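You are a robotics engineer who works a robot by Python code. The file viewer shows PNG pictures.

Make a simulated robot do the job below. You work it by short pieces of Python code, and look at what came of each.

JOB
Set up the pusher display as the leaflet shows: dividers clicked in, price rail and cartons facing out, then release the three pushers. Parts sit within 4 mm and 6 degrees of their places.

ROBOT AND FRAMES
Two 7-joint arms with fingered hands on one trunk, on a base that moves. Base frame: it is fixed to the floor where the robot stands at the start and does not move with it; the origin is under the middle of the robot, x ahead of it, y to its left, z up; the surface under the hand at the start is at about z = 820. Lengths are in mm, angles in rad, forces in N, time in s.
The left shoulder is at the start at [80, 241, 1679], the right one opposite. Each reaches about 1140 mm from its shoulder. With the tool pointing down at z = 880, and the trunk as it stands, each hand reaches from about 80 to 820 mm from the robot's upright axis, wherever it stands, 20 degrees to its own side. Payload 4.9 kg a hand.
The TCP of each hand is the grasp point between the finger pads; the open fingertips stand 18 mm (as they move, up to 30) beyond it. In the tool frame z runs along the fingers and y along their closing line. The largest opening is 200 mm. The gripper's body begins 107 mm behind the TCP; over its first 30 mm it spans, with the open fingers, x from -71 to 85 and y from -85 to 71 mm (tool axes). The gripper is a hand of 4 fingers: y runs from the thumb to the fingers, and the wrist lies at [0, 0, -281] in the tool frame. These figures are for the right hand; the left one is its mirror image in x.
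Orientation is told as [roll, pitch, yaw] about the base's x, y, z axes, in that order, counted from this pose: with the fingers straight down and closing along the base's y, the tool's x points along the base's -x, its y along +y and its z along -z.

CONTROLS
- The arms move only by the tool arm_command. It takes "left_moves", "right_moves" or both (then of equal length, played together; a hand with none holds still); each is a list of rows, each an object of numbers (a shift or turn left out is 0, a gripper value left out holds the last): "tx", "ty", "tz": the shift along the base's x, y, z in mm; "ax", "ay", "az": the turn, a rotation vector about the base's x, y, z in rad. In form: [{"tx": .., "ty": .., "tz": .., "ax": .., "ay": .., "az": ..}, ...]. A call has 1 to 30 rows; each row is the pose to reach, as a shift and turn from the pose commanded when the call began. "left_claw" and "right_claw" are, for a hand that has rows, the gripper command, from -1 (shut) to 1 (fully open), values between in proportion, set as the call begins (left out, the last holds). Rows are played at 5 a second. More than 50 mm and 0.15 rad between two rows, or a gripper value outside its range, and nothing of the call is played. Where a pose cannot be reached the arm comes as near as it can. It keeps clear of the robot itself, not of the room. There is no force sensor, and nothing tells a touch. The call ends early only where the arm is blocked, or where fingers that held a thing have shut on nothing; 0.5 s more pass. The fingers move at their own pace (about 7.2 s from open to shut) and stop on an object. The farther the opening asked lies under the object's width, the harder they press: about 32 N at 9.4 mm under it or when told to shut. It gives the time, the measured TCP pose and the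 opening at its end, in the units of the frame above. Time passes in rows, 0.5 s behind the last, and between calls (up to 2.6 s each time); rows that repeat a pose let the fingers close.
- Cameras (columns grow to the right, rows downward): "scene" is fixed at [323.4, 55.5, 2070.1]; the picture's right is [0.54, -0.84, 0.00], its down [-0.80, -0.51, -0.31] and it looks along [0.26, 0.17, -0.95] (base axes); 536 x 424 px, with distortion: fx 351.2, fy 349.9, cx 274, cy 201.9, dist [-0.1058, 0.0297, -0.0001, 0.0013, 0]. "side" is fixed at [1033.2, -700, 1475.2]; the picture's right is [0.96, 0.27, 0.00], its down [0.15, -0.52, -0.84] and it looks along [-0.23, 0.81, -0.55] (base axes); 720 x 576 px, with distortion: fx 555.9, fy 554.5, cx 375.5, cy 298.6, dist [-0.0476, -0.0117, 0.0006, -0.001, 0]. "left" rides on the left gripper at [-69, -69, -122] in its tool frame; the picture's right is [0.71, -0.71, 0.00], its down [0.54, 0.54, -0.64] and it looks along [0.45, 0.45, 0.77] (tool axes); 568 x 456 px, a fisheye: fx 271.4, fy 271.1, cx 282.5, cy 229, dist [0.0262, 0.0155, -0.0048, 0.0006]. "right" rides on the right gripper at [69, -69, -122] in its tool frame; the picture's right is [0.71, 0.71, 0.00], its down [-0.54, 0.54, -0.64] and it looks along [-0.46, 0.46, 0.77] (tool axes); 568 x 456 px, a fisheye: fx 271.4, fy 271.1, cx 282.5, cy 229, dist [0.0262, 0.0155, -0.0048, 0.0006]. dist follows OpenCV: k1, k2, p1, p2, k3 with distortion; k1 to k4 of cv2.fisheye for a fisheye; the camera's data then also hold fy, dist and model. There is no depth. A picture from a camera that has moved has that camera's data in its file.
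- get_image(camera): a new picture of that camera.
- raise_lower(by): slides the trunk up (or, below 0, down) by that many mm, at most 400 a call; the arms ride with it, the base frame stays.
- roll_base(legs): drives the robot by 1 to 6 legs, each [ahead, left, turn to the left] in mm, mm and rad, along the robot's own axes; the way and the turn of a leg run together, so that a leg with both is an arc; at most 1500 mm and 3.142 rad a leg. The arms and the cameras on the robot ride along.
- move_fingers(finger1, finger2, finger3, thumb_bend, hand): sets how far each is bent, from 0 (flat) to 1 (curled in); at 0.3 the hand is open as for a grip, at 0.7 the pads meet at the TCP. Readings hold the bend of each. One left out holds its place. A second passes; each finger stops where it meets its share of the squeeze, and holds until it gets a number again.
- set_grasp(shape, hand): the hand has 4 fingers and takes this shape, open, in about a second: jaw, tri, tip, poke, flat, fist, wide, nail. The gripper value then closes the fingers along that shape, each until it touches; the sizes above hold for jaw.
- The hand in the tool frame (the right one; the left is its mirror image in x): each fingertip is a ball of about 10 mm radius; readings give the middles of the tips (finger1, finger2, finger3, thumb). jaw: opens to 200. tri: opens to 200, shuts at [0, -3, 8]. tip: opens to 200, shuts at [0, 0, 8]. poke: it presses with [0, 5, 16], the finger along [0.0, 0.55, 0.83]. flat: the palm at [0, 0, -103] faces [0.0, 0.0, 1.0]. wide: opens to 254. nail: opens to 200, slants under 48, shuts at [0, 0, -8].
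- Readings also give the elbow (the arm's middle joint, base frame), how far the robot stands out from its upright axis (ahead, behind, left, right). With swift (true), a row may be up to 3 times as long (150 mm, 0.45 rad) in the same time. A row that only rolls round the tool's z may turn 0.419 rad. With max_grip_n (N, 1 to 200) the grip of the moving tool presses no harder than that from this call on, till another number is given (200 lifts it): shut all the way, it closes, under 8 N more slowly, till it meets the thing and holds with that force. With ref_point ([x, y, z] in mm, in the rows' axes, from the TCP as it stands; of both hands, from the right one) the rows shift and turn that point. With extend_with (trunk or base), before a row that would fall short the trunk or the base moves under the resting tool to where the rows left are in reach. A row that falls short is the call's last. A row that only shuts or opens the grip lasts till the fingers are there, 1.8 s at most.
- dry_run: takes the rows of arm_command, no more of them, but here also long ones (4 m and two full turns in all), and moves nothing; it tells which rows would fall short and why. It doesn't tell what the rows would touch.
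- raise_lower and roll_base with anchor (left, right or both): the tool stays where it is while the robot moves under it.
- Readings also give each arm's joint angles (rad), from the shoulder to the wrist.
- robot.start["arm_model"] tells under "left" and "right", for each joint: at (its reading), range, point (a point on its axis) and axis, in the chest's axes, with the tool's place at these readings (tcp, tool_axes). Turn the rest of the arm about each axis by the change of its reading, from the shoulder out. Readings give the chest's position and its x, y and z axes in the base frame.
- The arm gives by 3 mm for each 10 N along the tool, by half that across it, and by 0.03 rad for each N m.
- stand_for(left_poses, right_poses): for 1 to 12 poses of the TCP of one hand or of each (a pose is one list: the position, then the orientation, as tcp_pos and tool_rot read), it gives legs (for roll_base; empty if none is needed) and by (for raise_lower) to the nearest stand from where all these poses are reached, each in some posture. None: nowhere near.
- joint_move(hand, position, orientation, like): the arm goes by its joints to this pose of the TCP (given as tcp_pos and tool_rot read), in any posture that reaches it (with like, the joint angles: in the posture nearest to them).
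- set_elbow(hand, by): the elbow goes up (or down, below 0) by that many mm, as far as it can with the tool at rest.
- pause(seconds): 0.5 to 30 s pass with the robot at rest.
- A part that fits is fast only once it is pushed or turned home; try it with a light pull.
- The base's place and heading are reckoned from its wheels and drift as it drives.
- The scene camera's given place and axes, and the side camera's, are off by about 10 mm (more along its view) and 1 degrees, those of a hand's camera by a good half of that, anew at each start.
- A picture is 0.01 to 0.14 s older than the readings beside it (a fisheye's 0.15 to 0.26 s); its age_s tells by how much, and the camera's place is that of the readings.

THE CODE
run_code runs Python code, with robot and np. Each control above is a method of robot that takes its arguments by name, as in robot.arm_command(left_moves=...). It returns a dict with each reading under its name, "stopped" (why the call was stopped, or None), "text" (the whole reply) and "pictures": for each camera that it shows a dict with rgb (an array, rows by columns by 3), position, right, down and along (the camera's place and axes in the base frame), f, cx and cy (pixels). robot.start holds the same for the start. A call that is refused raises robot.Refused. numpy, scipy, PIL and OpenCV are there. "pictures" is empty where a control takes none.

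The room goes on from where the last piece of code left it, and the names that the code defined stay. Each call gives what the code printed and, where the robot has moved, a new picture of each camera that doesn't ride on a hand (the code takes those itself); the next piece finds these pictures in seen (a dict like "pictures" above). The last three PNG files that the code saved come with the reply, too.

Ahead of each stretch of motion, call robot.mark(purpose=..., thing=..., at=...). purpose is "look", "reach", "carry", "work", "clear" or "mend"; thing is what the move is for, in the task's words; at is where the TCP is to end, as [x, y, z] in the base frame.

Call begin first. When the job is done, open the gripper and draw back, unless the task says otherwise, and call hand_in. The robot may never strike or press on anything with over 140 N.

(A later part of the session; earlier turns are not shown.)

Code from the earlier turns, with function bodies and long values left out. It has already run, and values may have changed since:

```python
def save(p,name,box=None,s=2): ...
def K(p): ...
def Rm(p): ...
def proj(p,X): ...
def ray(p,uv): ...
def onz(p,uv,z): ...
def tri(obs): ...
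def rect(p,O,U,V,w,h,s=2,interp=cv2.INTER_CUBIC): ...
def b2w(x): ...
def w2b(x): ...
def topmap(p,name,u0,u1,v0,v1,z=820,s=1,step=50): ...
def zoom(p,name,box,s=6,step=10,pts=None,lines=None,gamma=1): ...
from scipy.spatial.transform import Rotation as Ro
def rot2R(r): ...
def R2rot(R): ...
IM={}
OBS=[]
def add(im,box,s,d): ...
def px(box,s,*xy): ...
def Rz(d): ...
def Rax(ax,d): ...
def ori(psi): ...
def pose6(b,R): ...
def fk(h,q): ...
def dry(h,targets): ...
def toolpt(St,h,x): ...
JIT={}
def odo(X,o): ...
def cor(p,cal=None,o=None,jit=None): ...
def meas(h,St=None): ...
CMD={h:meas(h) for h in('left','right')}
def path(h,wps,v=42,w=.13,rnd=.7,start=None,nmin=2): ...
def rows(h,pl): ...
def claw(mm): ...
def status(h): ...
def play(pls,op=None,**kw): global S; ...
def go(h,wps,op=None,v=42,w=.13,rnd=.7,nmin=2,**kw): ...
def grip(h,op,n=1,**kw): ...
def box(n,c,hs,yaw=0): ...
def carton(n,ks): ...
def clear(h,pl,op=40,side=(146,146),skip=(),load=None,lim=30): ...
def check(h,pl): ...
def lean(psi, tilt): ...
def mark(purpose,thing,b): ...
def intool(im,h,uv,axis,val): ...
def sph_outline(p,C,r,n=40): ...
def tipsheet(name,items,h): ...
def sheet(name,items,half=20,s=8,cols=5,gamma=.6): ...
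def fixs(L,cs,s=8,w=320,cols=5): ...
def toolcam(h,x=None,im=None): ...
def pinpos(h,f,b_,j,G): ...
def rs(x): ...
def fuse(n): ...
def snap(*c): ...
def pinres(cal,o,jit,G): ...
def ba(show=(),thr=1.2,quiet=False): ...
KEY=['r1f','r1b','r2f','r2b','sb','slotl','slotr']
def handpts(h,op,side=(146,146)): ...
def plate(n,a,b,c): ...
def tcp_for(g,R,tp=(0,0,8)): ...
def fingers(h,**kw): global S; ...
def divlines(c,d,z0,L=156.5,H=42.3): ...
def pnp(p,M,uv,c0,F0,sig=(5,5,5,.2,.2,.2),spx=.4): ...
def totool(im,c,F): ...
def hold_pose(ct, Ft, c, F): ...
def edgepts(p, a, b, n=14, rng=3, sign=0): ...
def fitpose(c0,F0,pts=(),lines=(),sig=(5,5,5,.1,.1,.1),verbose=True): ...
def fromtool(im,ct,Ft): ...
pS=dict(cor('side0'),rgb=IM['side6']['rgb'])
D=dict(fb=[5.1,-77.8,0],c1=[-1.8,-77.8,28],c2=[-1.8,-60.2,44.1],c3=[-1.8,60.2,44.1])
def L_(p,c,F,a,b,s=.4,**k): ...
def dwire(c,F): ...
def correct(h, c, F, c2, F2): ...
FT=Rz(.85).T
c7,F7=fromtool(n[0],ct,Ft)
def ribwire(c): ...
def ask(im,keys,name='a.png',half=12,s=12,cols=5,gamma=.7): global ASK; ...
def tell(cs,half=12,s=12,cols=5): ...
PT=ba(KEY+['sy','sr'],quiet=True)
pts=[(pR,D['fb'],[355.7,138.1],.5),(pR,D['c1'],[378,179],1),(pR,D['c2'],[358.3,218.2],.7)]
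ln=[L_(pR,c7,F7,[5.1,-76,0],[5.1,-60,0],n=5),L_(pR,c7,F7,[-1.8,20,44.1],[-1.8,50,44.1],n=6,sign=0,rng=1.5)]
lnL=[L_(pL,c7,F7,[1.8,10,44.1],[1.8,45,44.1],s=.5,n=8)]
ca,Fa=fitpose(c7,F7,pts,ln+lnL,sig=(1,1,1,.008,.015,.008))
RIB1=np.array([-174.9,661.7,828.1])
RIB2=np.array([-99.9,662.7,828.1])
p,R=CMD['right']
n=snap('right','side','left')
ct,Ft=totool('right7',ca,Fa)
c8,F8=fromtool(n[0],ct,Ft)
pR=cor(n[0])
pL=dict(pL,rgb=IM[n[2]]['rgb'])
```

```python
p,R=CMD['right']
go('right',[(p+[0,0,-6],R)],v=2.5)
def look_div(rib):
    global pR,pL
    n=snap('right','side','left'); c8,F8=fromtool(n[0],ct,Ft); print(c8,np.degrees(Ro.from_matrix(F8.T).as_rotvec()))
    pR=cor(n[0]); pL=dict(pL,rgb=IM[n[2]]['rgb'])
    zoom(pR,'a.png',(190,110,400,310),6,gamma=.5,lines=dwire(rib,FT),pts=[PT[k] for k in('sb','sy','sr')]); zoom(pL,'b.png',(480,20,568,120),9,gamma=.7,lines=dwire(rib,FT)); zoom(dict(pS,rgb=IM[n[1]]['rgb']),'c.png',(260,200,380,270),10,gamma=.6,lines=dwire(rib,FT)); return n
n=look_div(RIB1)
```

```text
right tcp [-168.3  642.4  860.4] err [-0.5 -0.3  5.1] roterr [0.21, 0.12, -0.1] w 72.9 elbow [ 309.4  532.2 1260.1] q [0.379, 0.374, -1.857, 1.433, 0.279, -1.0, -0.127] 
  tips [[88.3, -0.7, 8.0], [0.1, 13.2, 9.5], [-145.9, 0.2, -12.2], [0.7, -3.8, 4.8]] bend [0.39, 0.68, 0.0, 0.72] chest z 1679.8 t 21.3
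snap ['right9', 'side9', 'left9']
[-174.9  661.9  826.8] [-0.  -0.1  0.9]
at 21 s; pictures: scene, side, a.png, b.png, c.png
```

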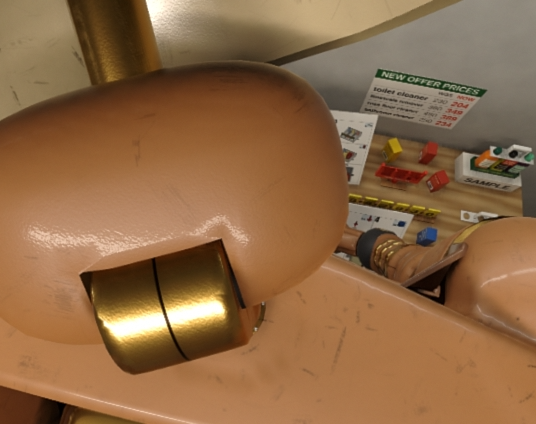

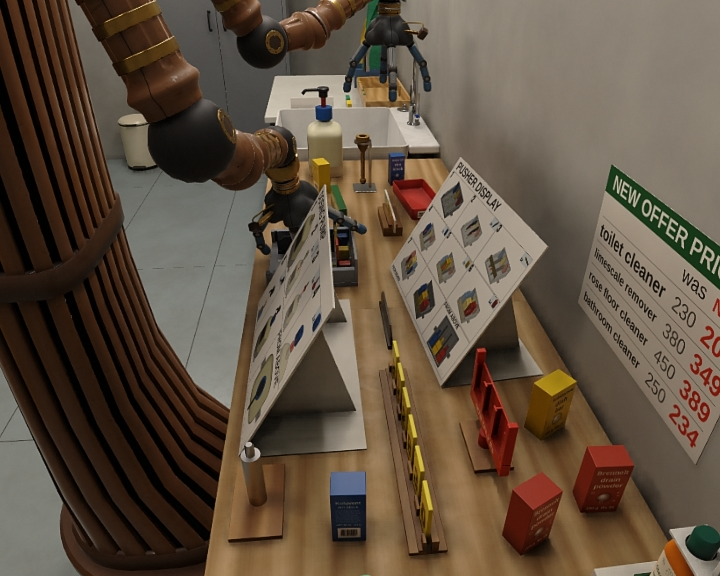

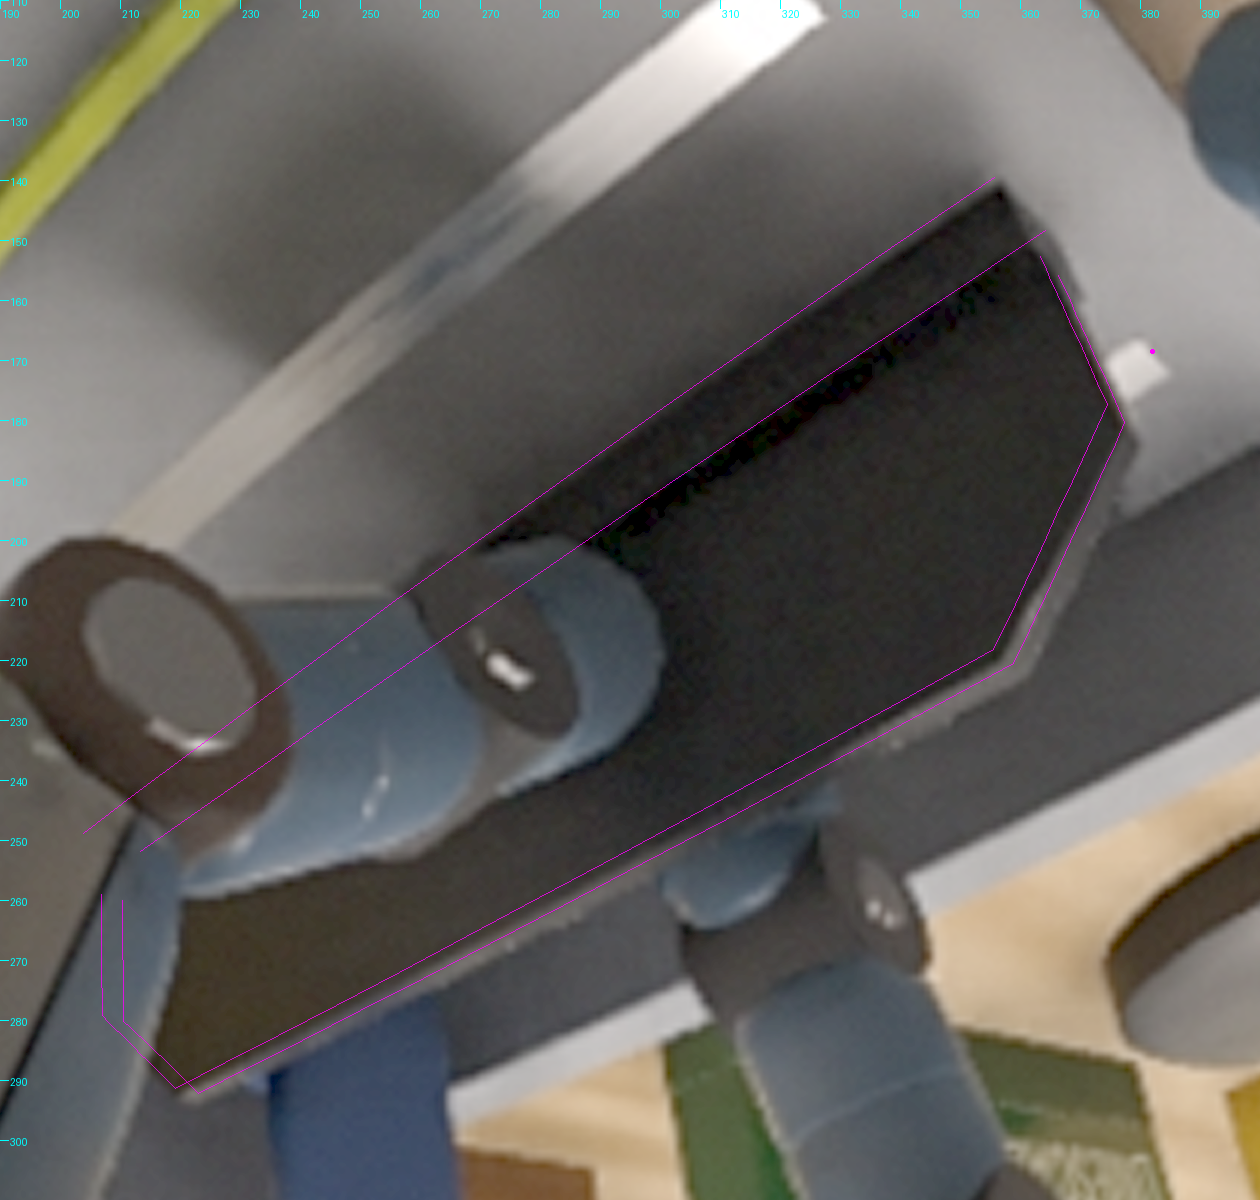

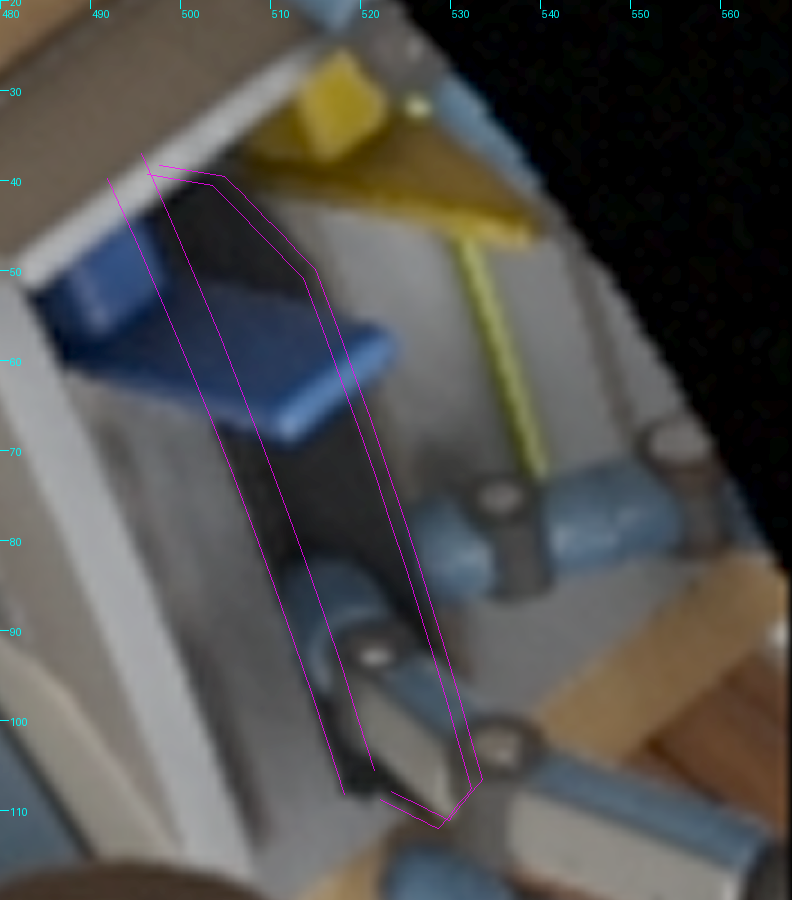

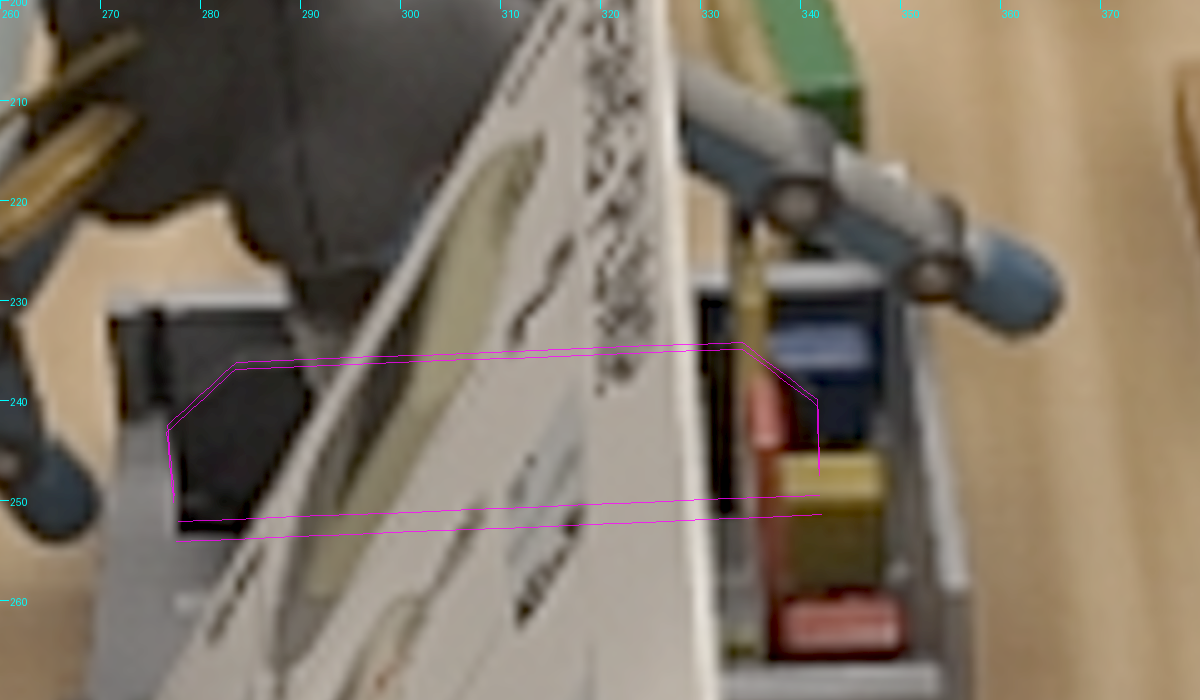

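```python
p,R=CMD['right']
go('right',[(p+[0.3,0,-4.5],R)],v=2.5)
n=look_div(RIB1)
```

```text
right tcp [-166.8  641.1  857. ] err [ 0.7 -1.7  6.2] roterr [0.15, 0.24, -0.14] w 72.9 elbow [ 309.9  533.  1257.6] q [0.379, 0.37, -1.857, 1.424, 0.278, -0.991, -0.129] 
  tips [[88.3, -0.7, 8.0], [0.3, 13.9, 9.5], [-145.9, 0.2, -12.2], [0.5, -2.5, 3.6]] bend [0.39, 0.68, 0.0, 0.72] chest z 1678.4 t 22.3
snap ['right10', 'side10', 'left10']
[-174.1  661.   823.6] [-0.1  0.   0.8]
at 22 s; pictures: scene, side, a.png, b.png, c.png
```

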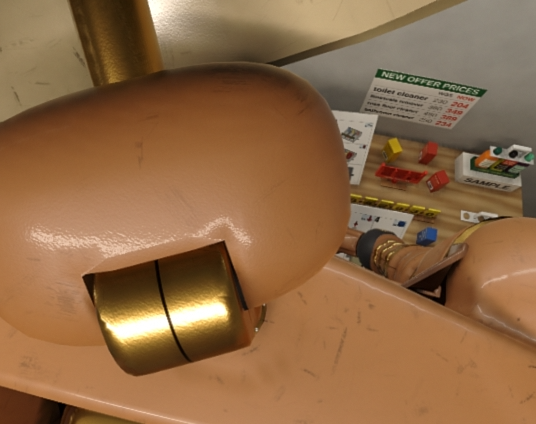

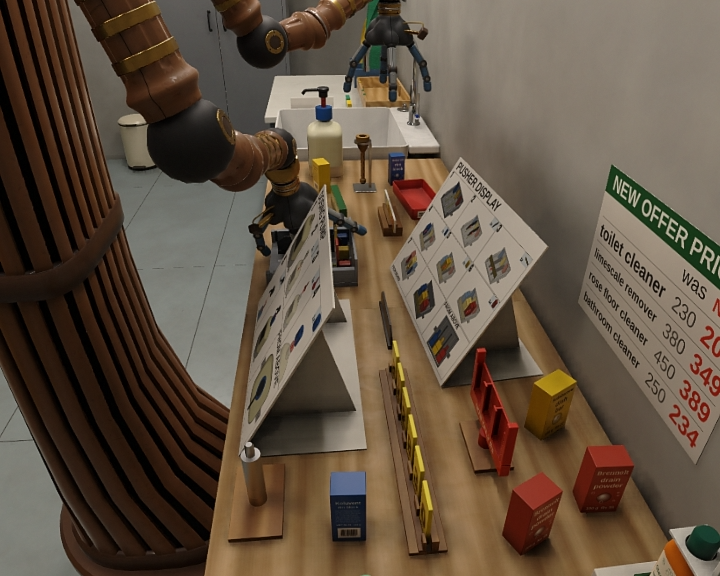

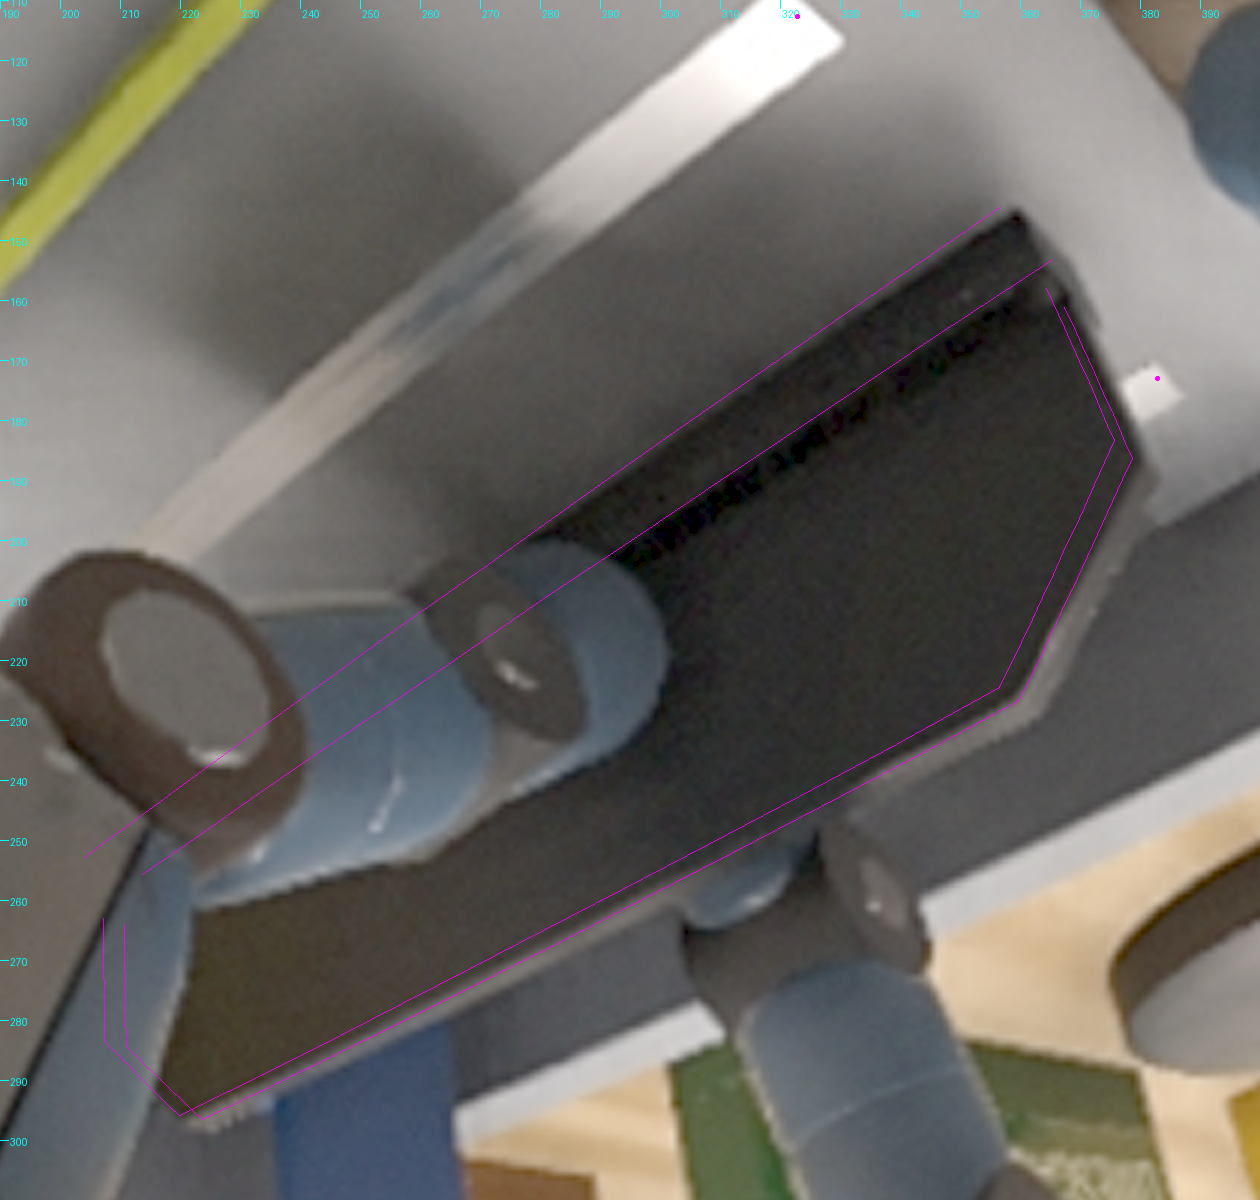

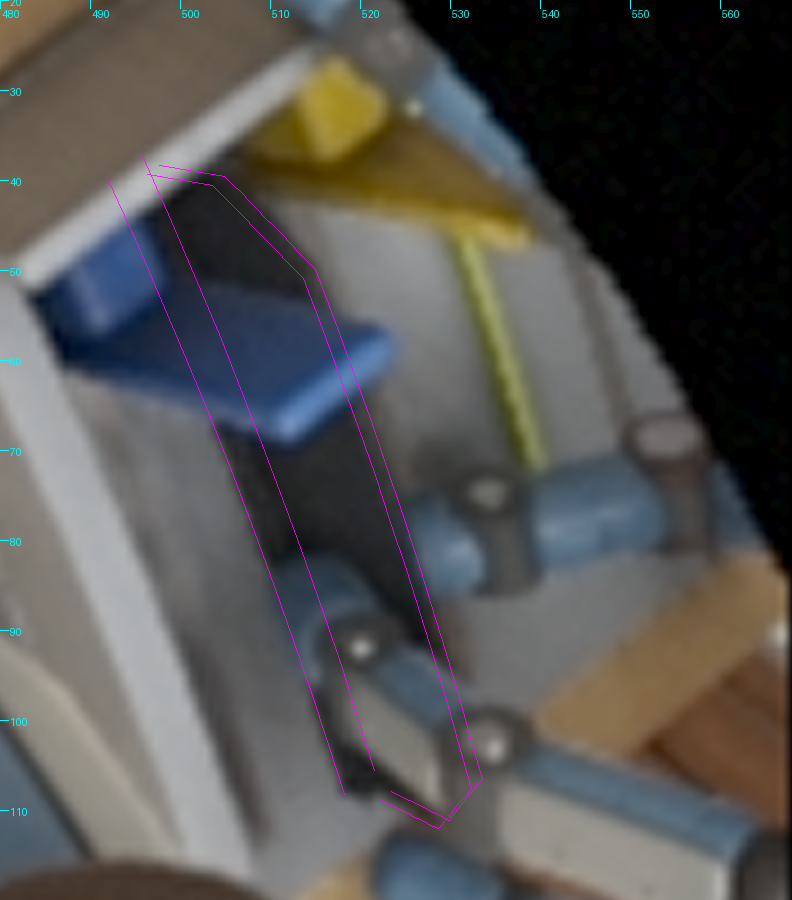

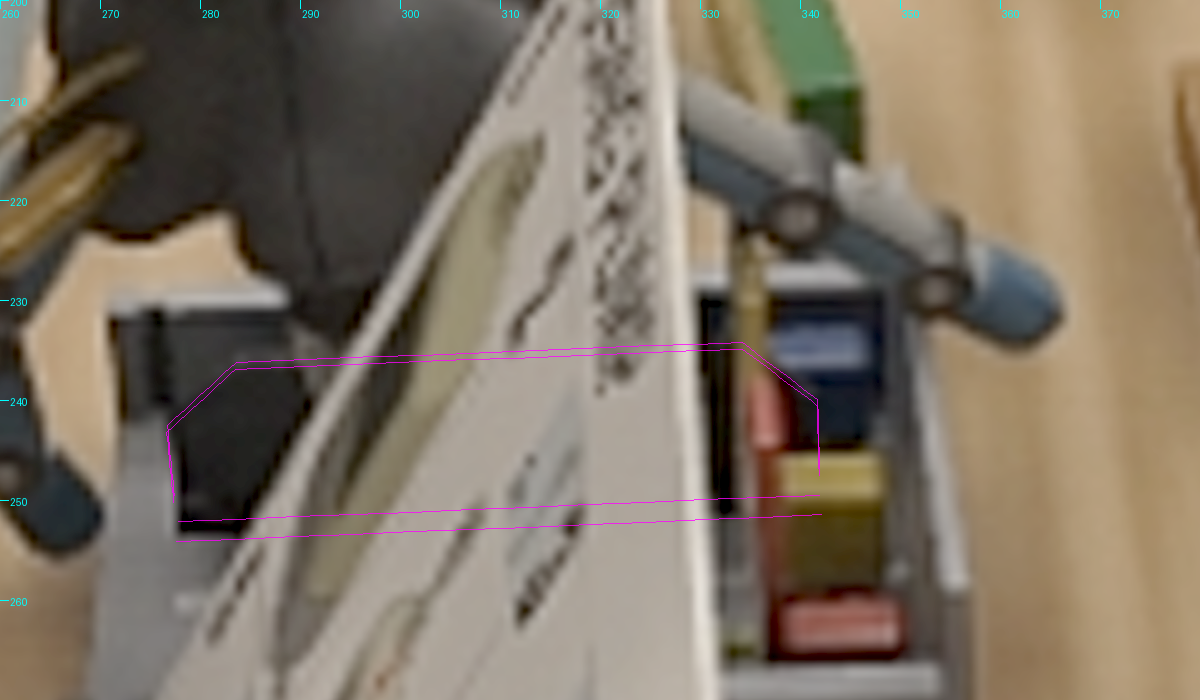

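```python
p,R=CMD['right']
go('right',[(p+[0,0,12],R)],v=5)
n=look_div(RIB1)
```

```text
right tcp [-167.9  642.   862.6] err [-0.4 -0.8 -0.2] roterr [-0.02, -0.22, -0.2] w 72.9 elbow [ 307.1  533.1 1256.1] q [0.382, 0.374, -1.861, 1.442, 0.278, -1.012, -0.124] 
  tips [[88.3, -0.7, 8.0], [0.0, 10.2, 8.0], [-145.9, 0.2, -12.2], [-0.1, -6.5, 3.8]] bend [0.39, 0.69, 0.0, 0.68] chest z 1680.4 t 23.6
snap ['right11', 'side11', 'left11']
[-175.3  661.1  828.6] [-0.2 -0.3  0.8]
at 24 s; pictures: scene, side, a.png, b.png, c.png
```

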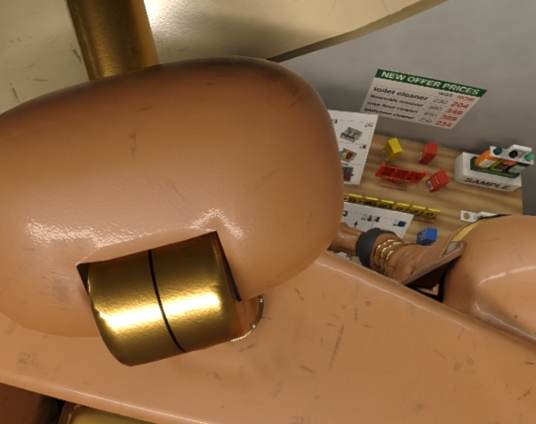

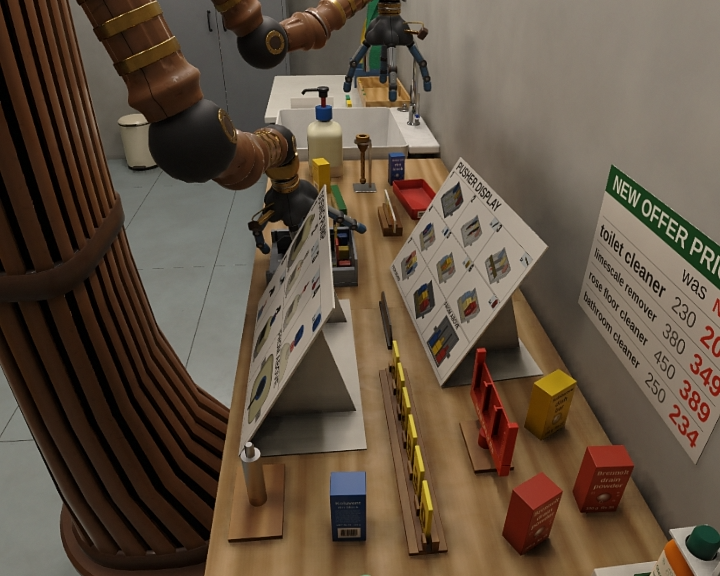

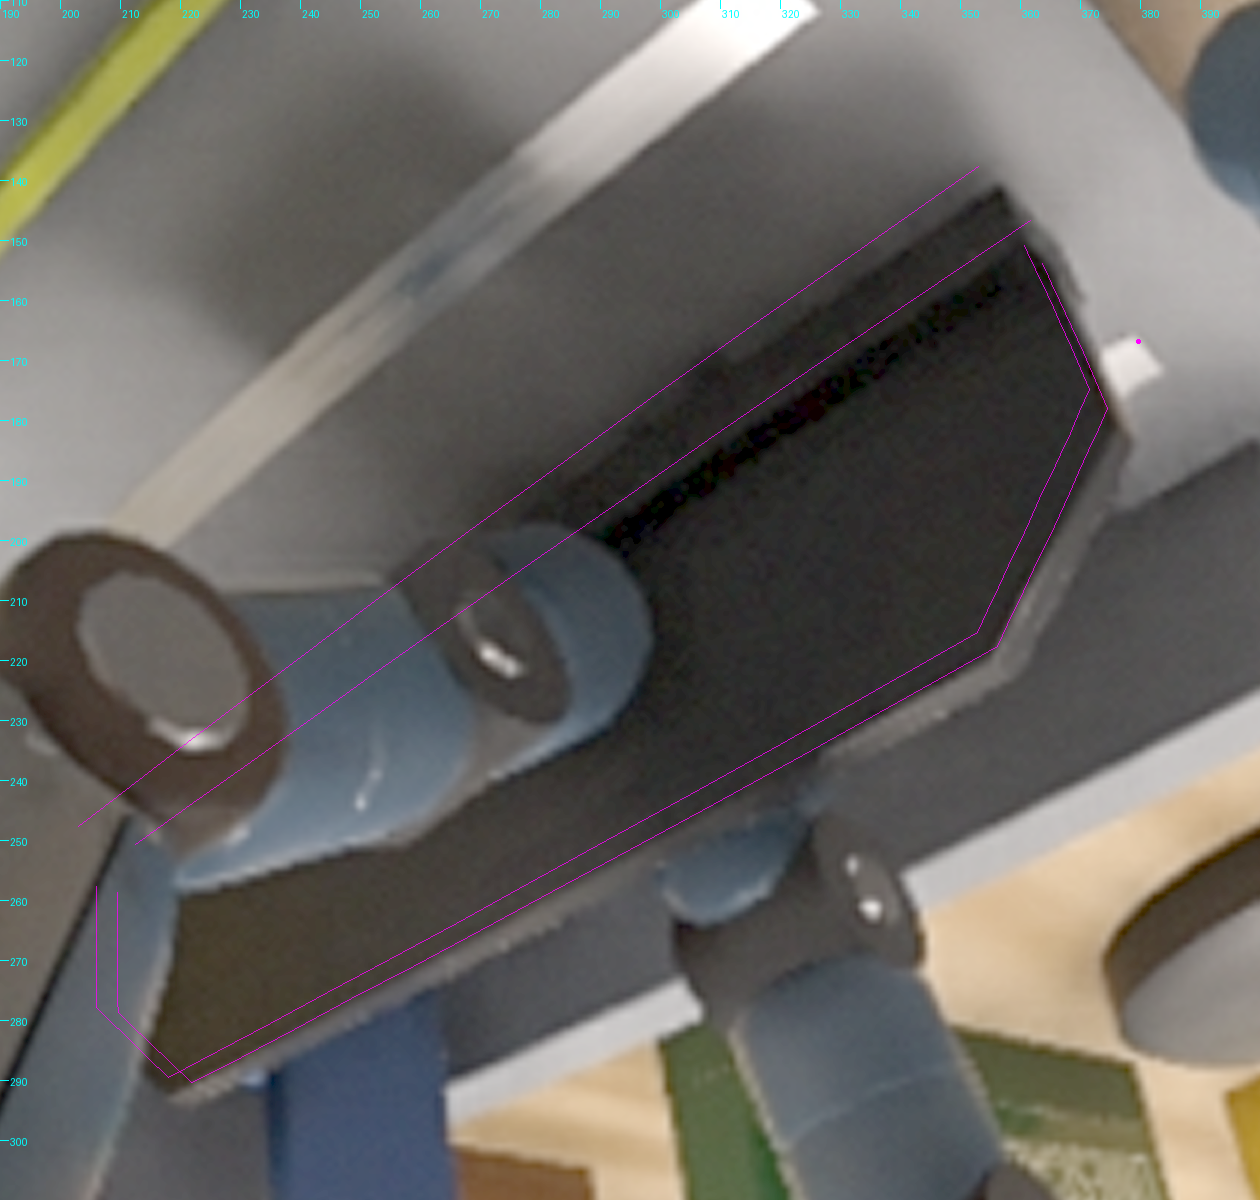

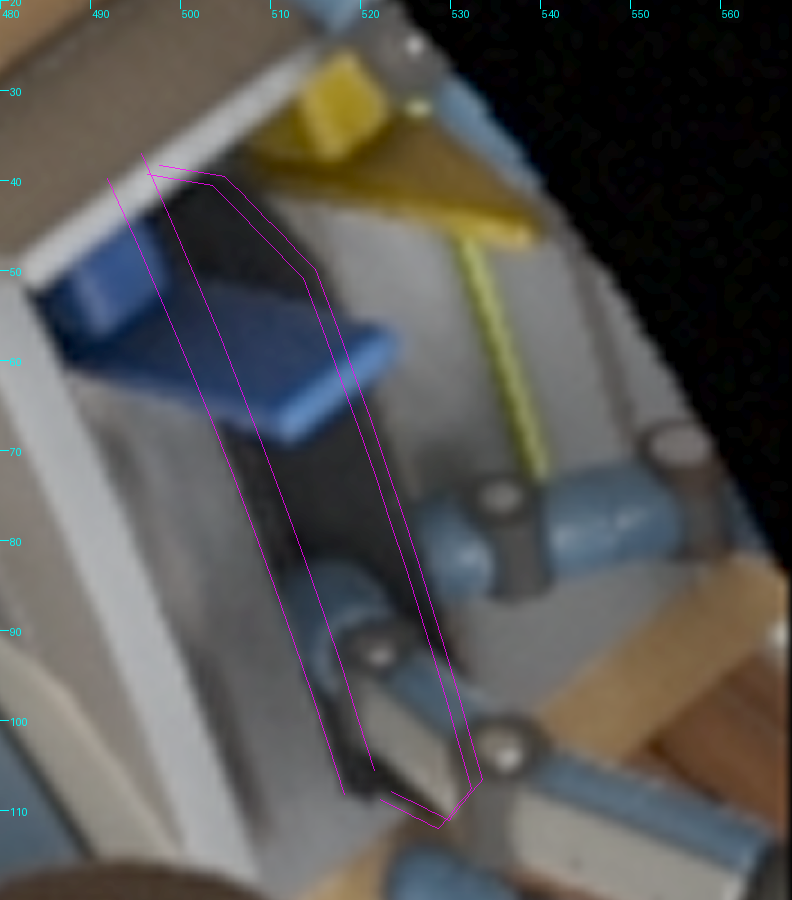

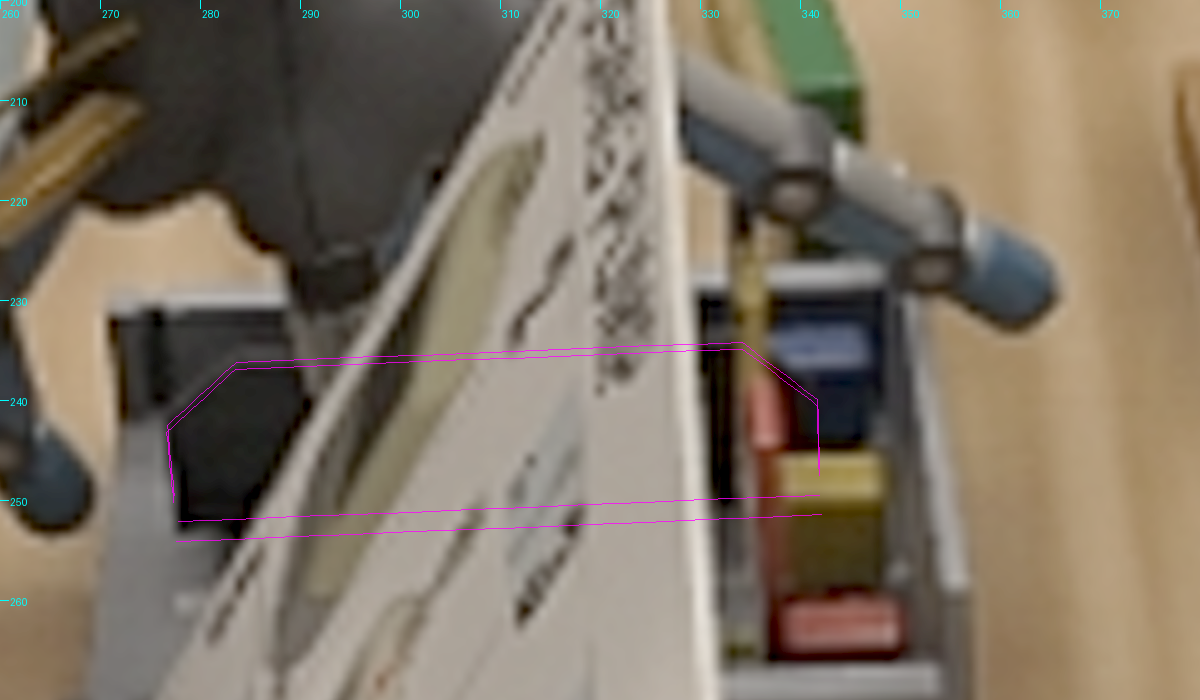

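```python
# tray line model from the well-registered picture right6
p6=cor('right6'); zf=PT['sy'][2]
T0=np.array([-137.4,662.2,828.1])
def t2b(x): return T0+np.array(x,float)@FT
def b2t(x): return (np.array(x,float)-T0)@FT.T
for k in('sb','sy','sr','r1f','r2f','r2b','slotl','slotr','bwl','bwr','pb','py','pr'): print(k,b2t(w2b(PT[k])))
def measline(p,a,b,rng=2.5,**k):
    q=b2t(w2b(onz(p,edgepts(p,t2b(a),t2b(b),rng=rng,**k),T0[2]+a[2]))); return np.median(q,0).round(2).tolist(),q.std(0).round(2).tolist()
for a,b in [([-4.2,-74,.2],[-4.2,40,.2]),([3.8,-74,.2],[3.8,40,.2]),([67,-74,.2],[67,30,.2]),([75,-64,.2],[75,30,.2]),([-60,-96,0],[40,-96,0]),([-90,-77,32],[-90,-66,32])]: print(a,measline(p6,a,b))
print('slot',b2t(w2b(onz(p6,px((300,105),10,(970,714),(1043,800),(1055,667),(1140,610),(1205,700),(1012,745),(1080,708)),860))))
print('slot floor',b2t(w2b(onz(p6,px((300,105),10,(860,478),(930,425),(900,515),(948,487)),828.1))))
topmap(cor('right10'),'a.png',-250,-50,560,760,z=828.1,s=6,step=10);topmap(cor('right10'),'b.png',-290,-90,540,740,z=860,s=6,step=10);
```

```text
sb [-68.1 -77.4   0.2]
sy [ -0.3 -77.3   0.2]
sr [ 71.  -77.7   0.3]
r1f [-37.7 -59.2   5. ]
r2f [ 37.3 -59.2   5. ]
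r2b [37.1 59.3  4.9]
slotl [-96.7 -83.8  31.9]
slotr [103.8 -81.7  31.9]
bwl [-105.8  100.8   57.7]
bwr [113.4 101.3  58.8]
pb [-67.7  61.1  81.9]
py [-0.7 61.4 82.1]
pr [71.5 61.4 82. ]
[-4.2, -74, 0.2] ([-3.94, -17.01, 0.2], [0.51, 35.33, 0.0])
[3.8, -74, 0.2] ([3.99, -17.05, 0.2], [0.8, 35.27, 0.0])
[67, -74, 0.2] ([67.47, -22.01, 0.2], [0.14, 32.25, 0.0])
[75, -64, 0.2] ([75.66, -17.0, 0.2], [0.81, 29.16, 0.0])
[-60, -96, 0] ([-10.01, -95.93, 0.0], [31.01, 0.14, 0.0])
[-90, -77, 32] ([-92.61, -71.2, 32.0], [0.04, 3.44, 0.0])
slot [[ -92.4  -80.4   31.9]
 [-105.5  -80.8   31.9]
 [ -92.9  -87.9   31.9]
 [ -92.5  -95.8   31.9]
 [-105.2  -96.1   31.9]
 [ -97.9  -81.5   31.9]
 [ -98.4  -87.6   31.9]]
slot floor [[ -95.   -80.5    0. ]
 [ -94.3  -88.1    0. ]
 [-101.1  -81.3    0. ]
 [-101.4  -86.1    0. ]]
at 24 s; pictures: a.png, b.png
```

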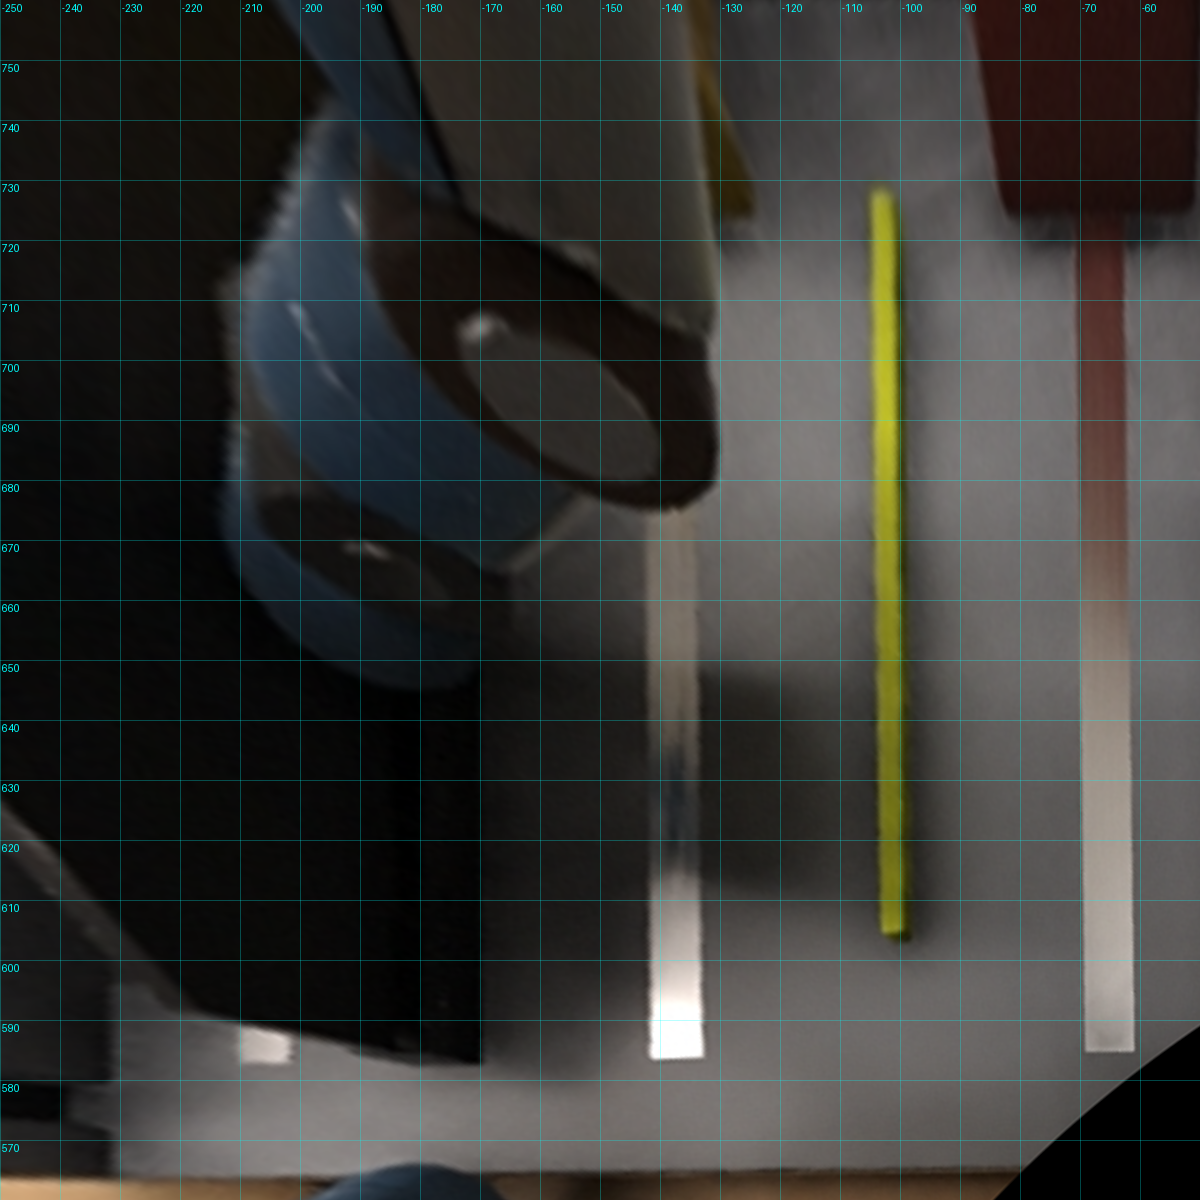

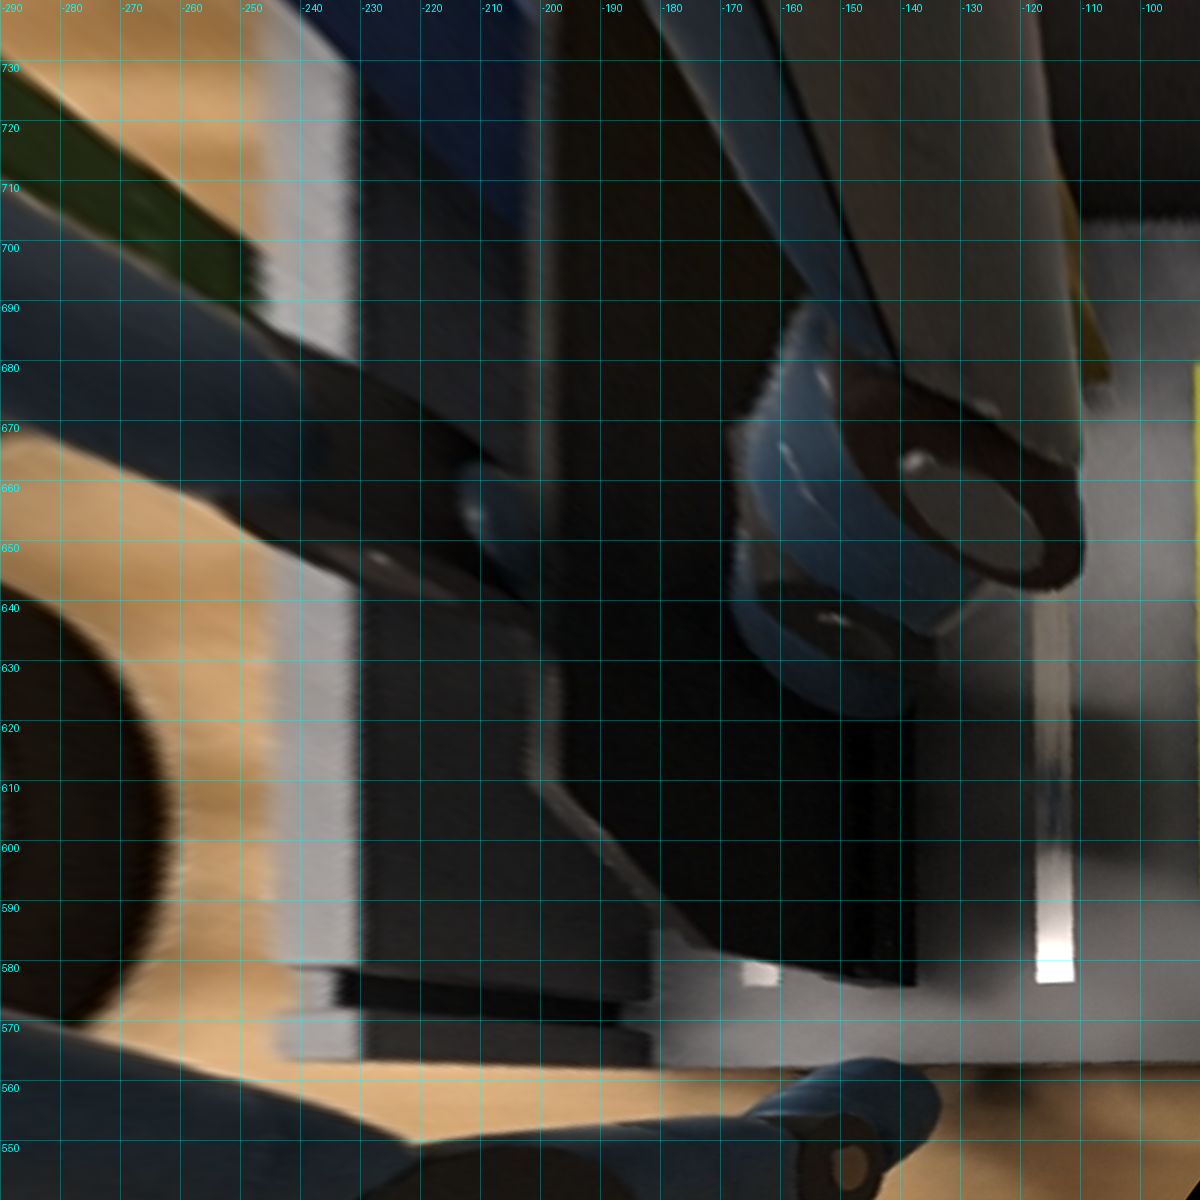

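```python
p,R=CMD['right']
go('right',[(p+[0,0,3.5],R)],v=4)
n=look_div(RIB1)
```

```text
right tcp [-167.8  641.1  865.1] err [-0.3 -1.7 -1.2] roterr [0.04, -0.11, -0.18] w 72.8 elbow [ 311.8  533.8 1258.2] q [0.387, 0.375, -1.866, 1.452, 0.278, -1.018, -0.124] 
  tips [[88.3, -0.7, 8.0], [0.0, 12.0, 9.1], [-145.9, 0.2, -12.2], [-0.2, -4.6, 4.3]] bend [0.39, 0.69, 0.0, 0.68] chest z 1680.4 t 24.5
snap ['right12', 'side12', 'left12']
[-174.7  660.6  831.4] [-0.2 -0.3  0.8]
at 24 s; pictures: scene, side, a.png, b.png, c.png
```

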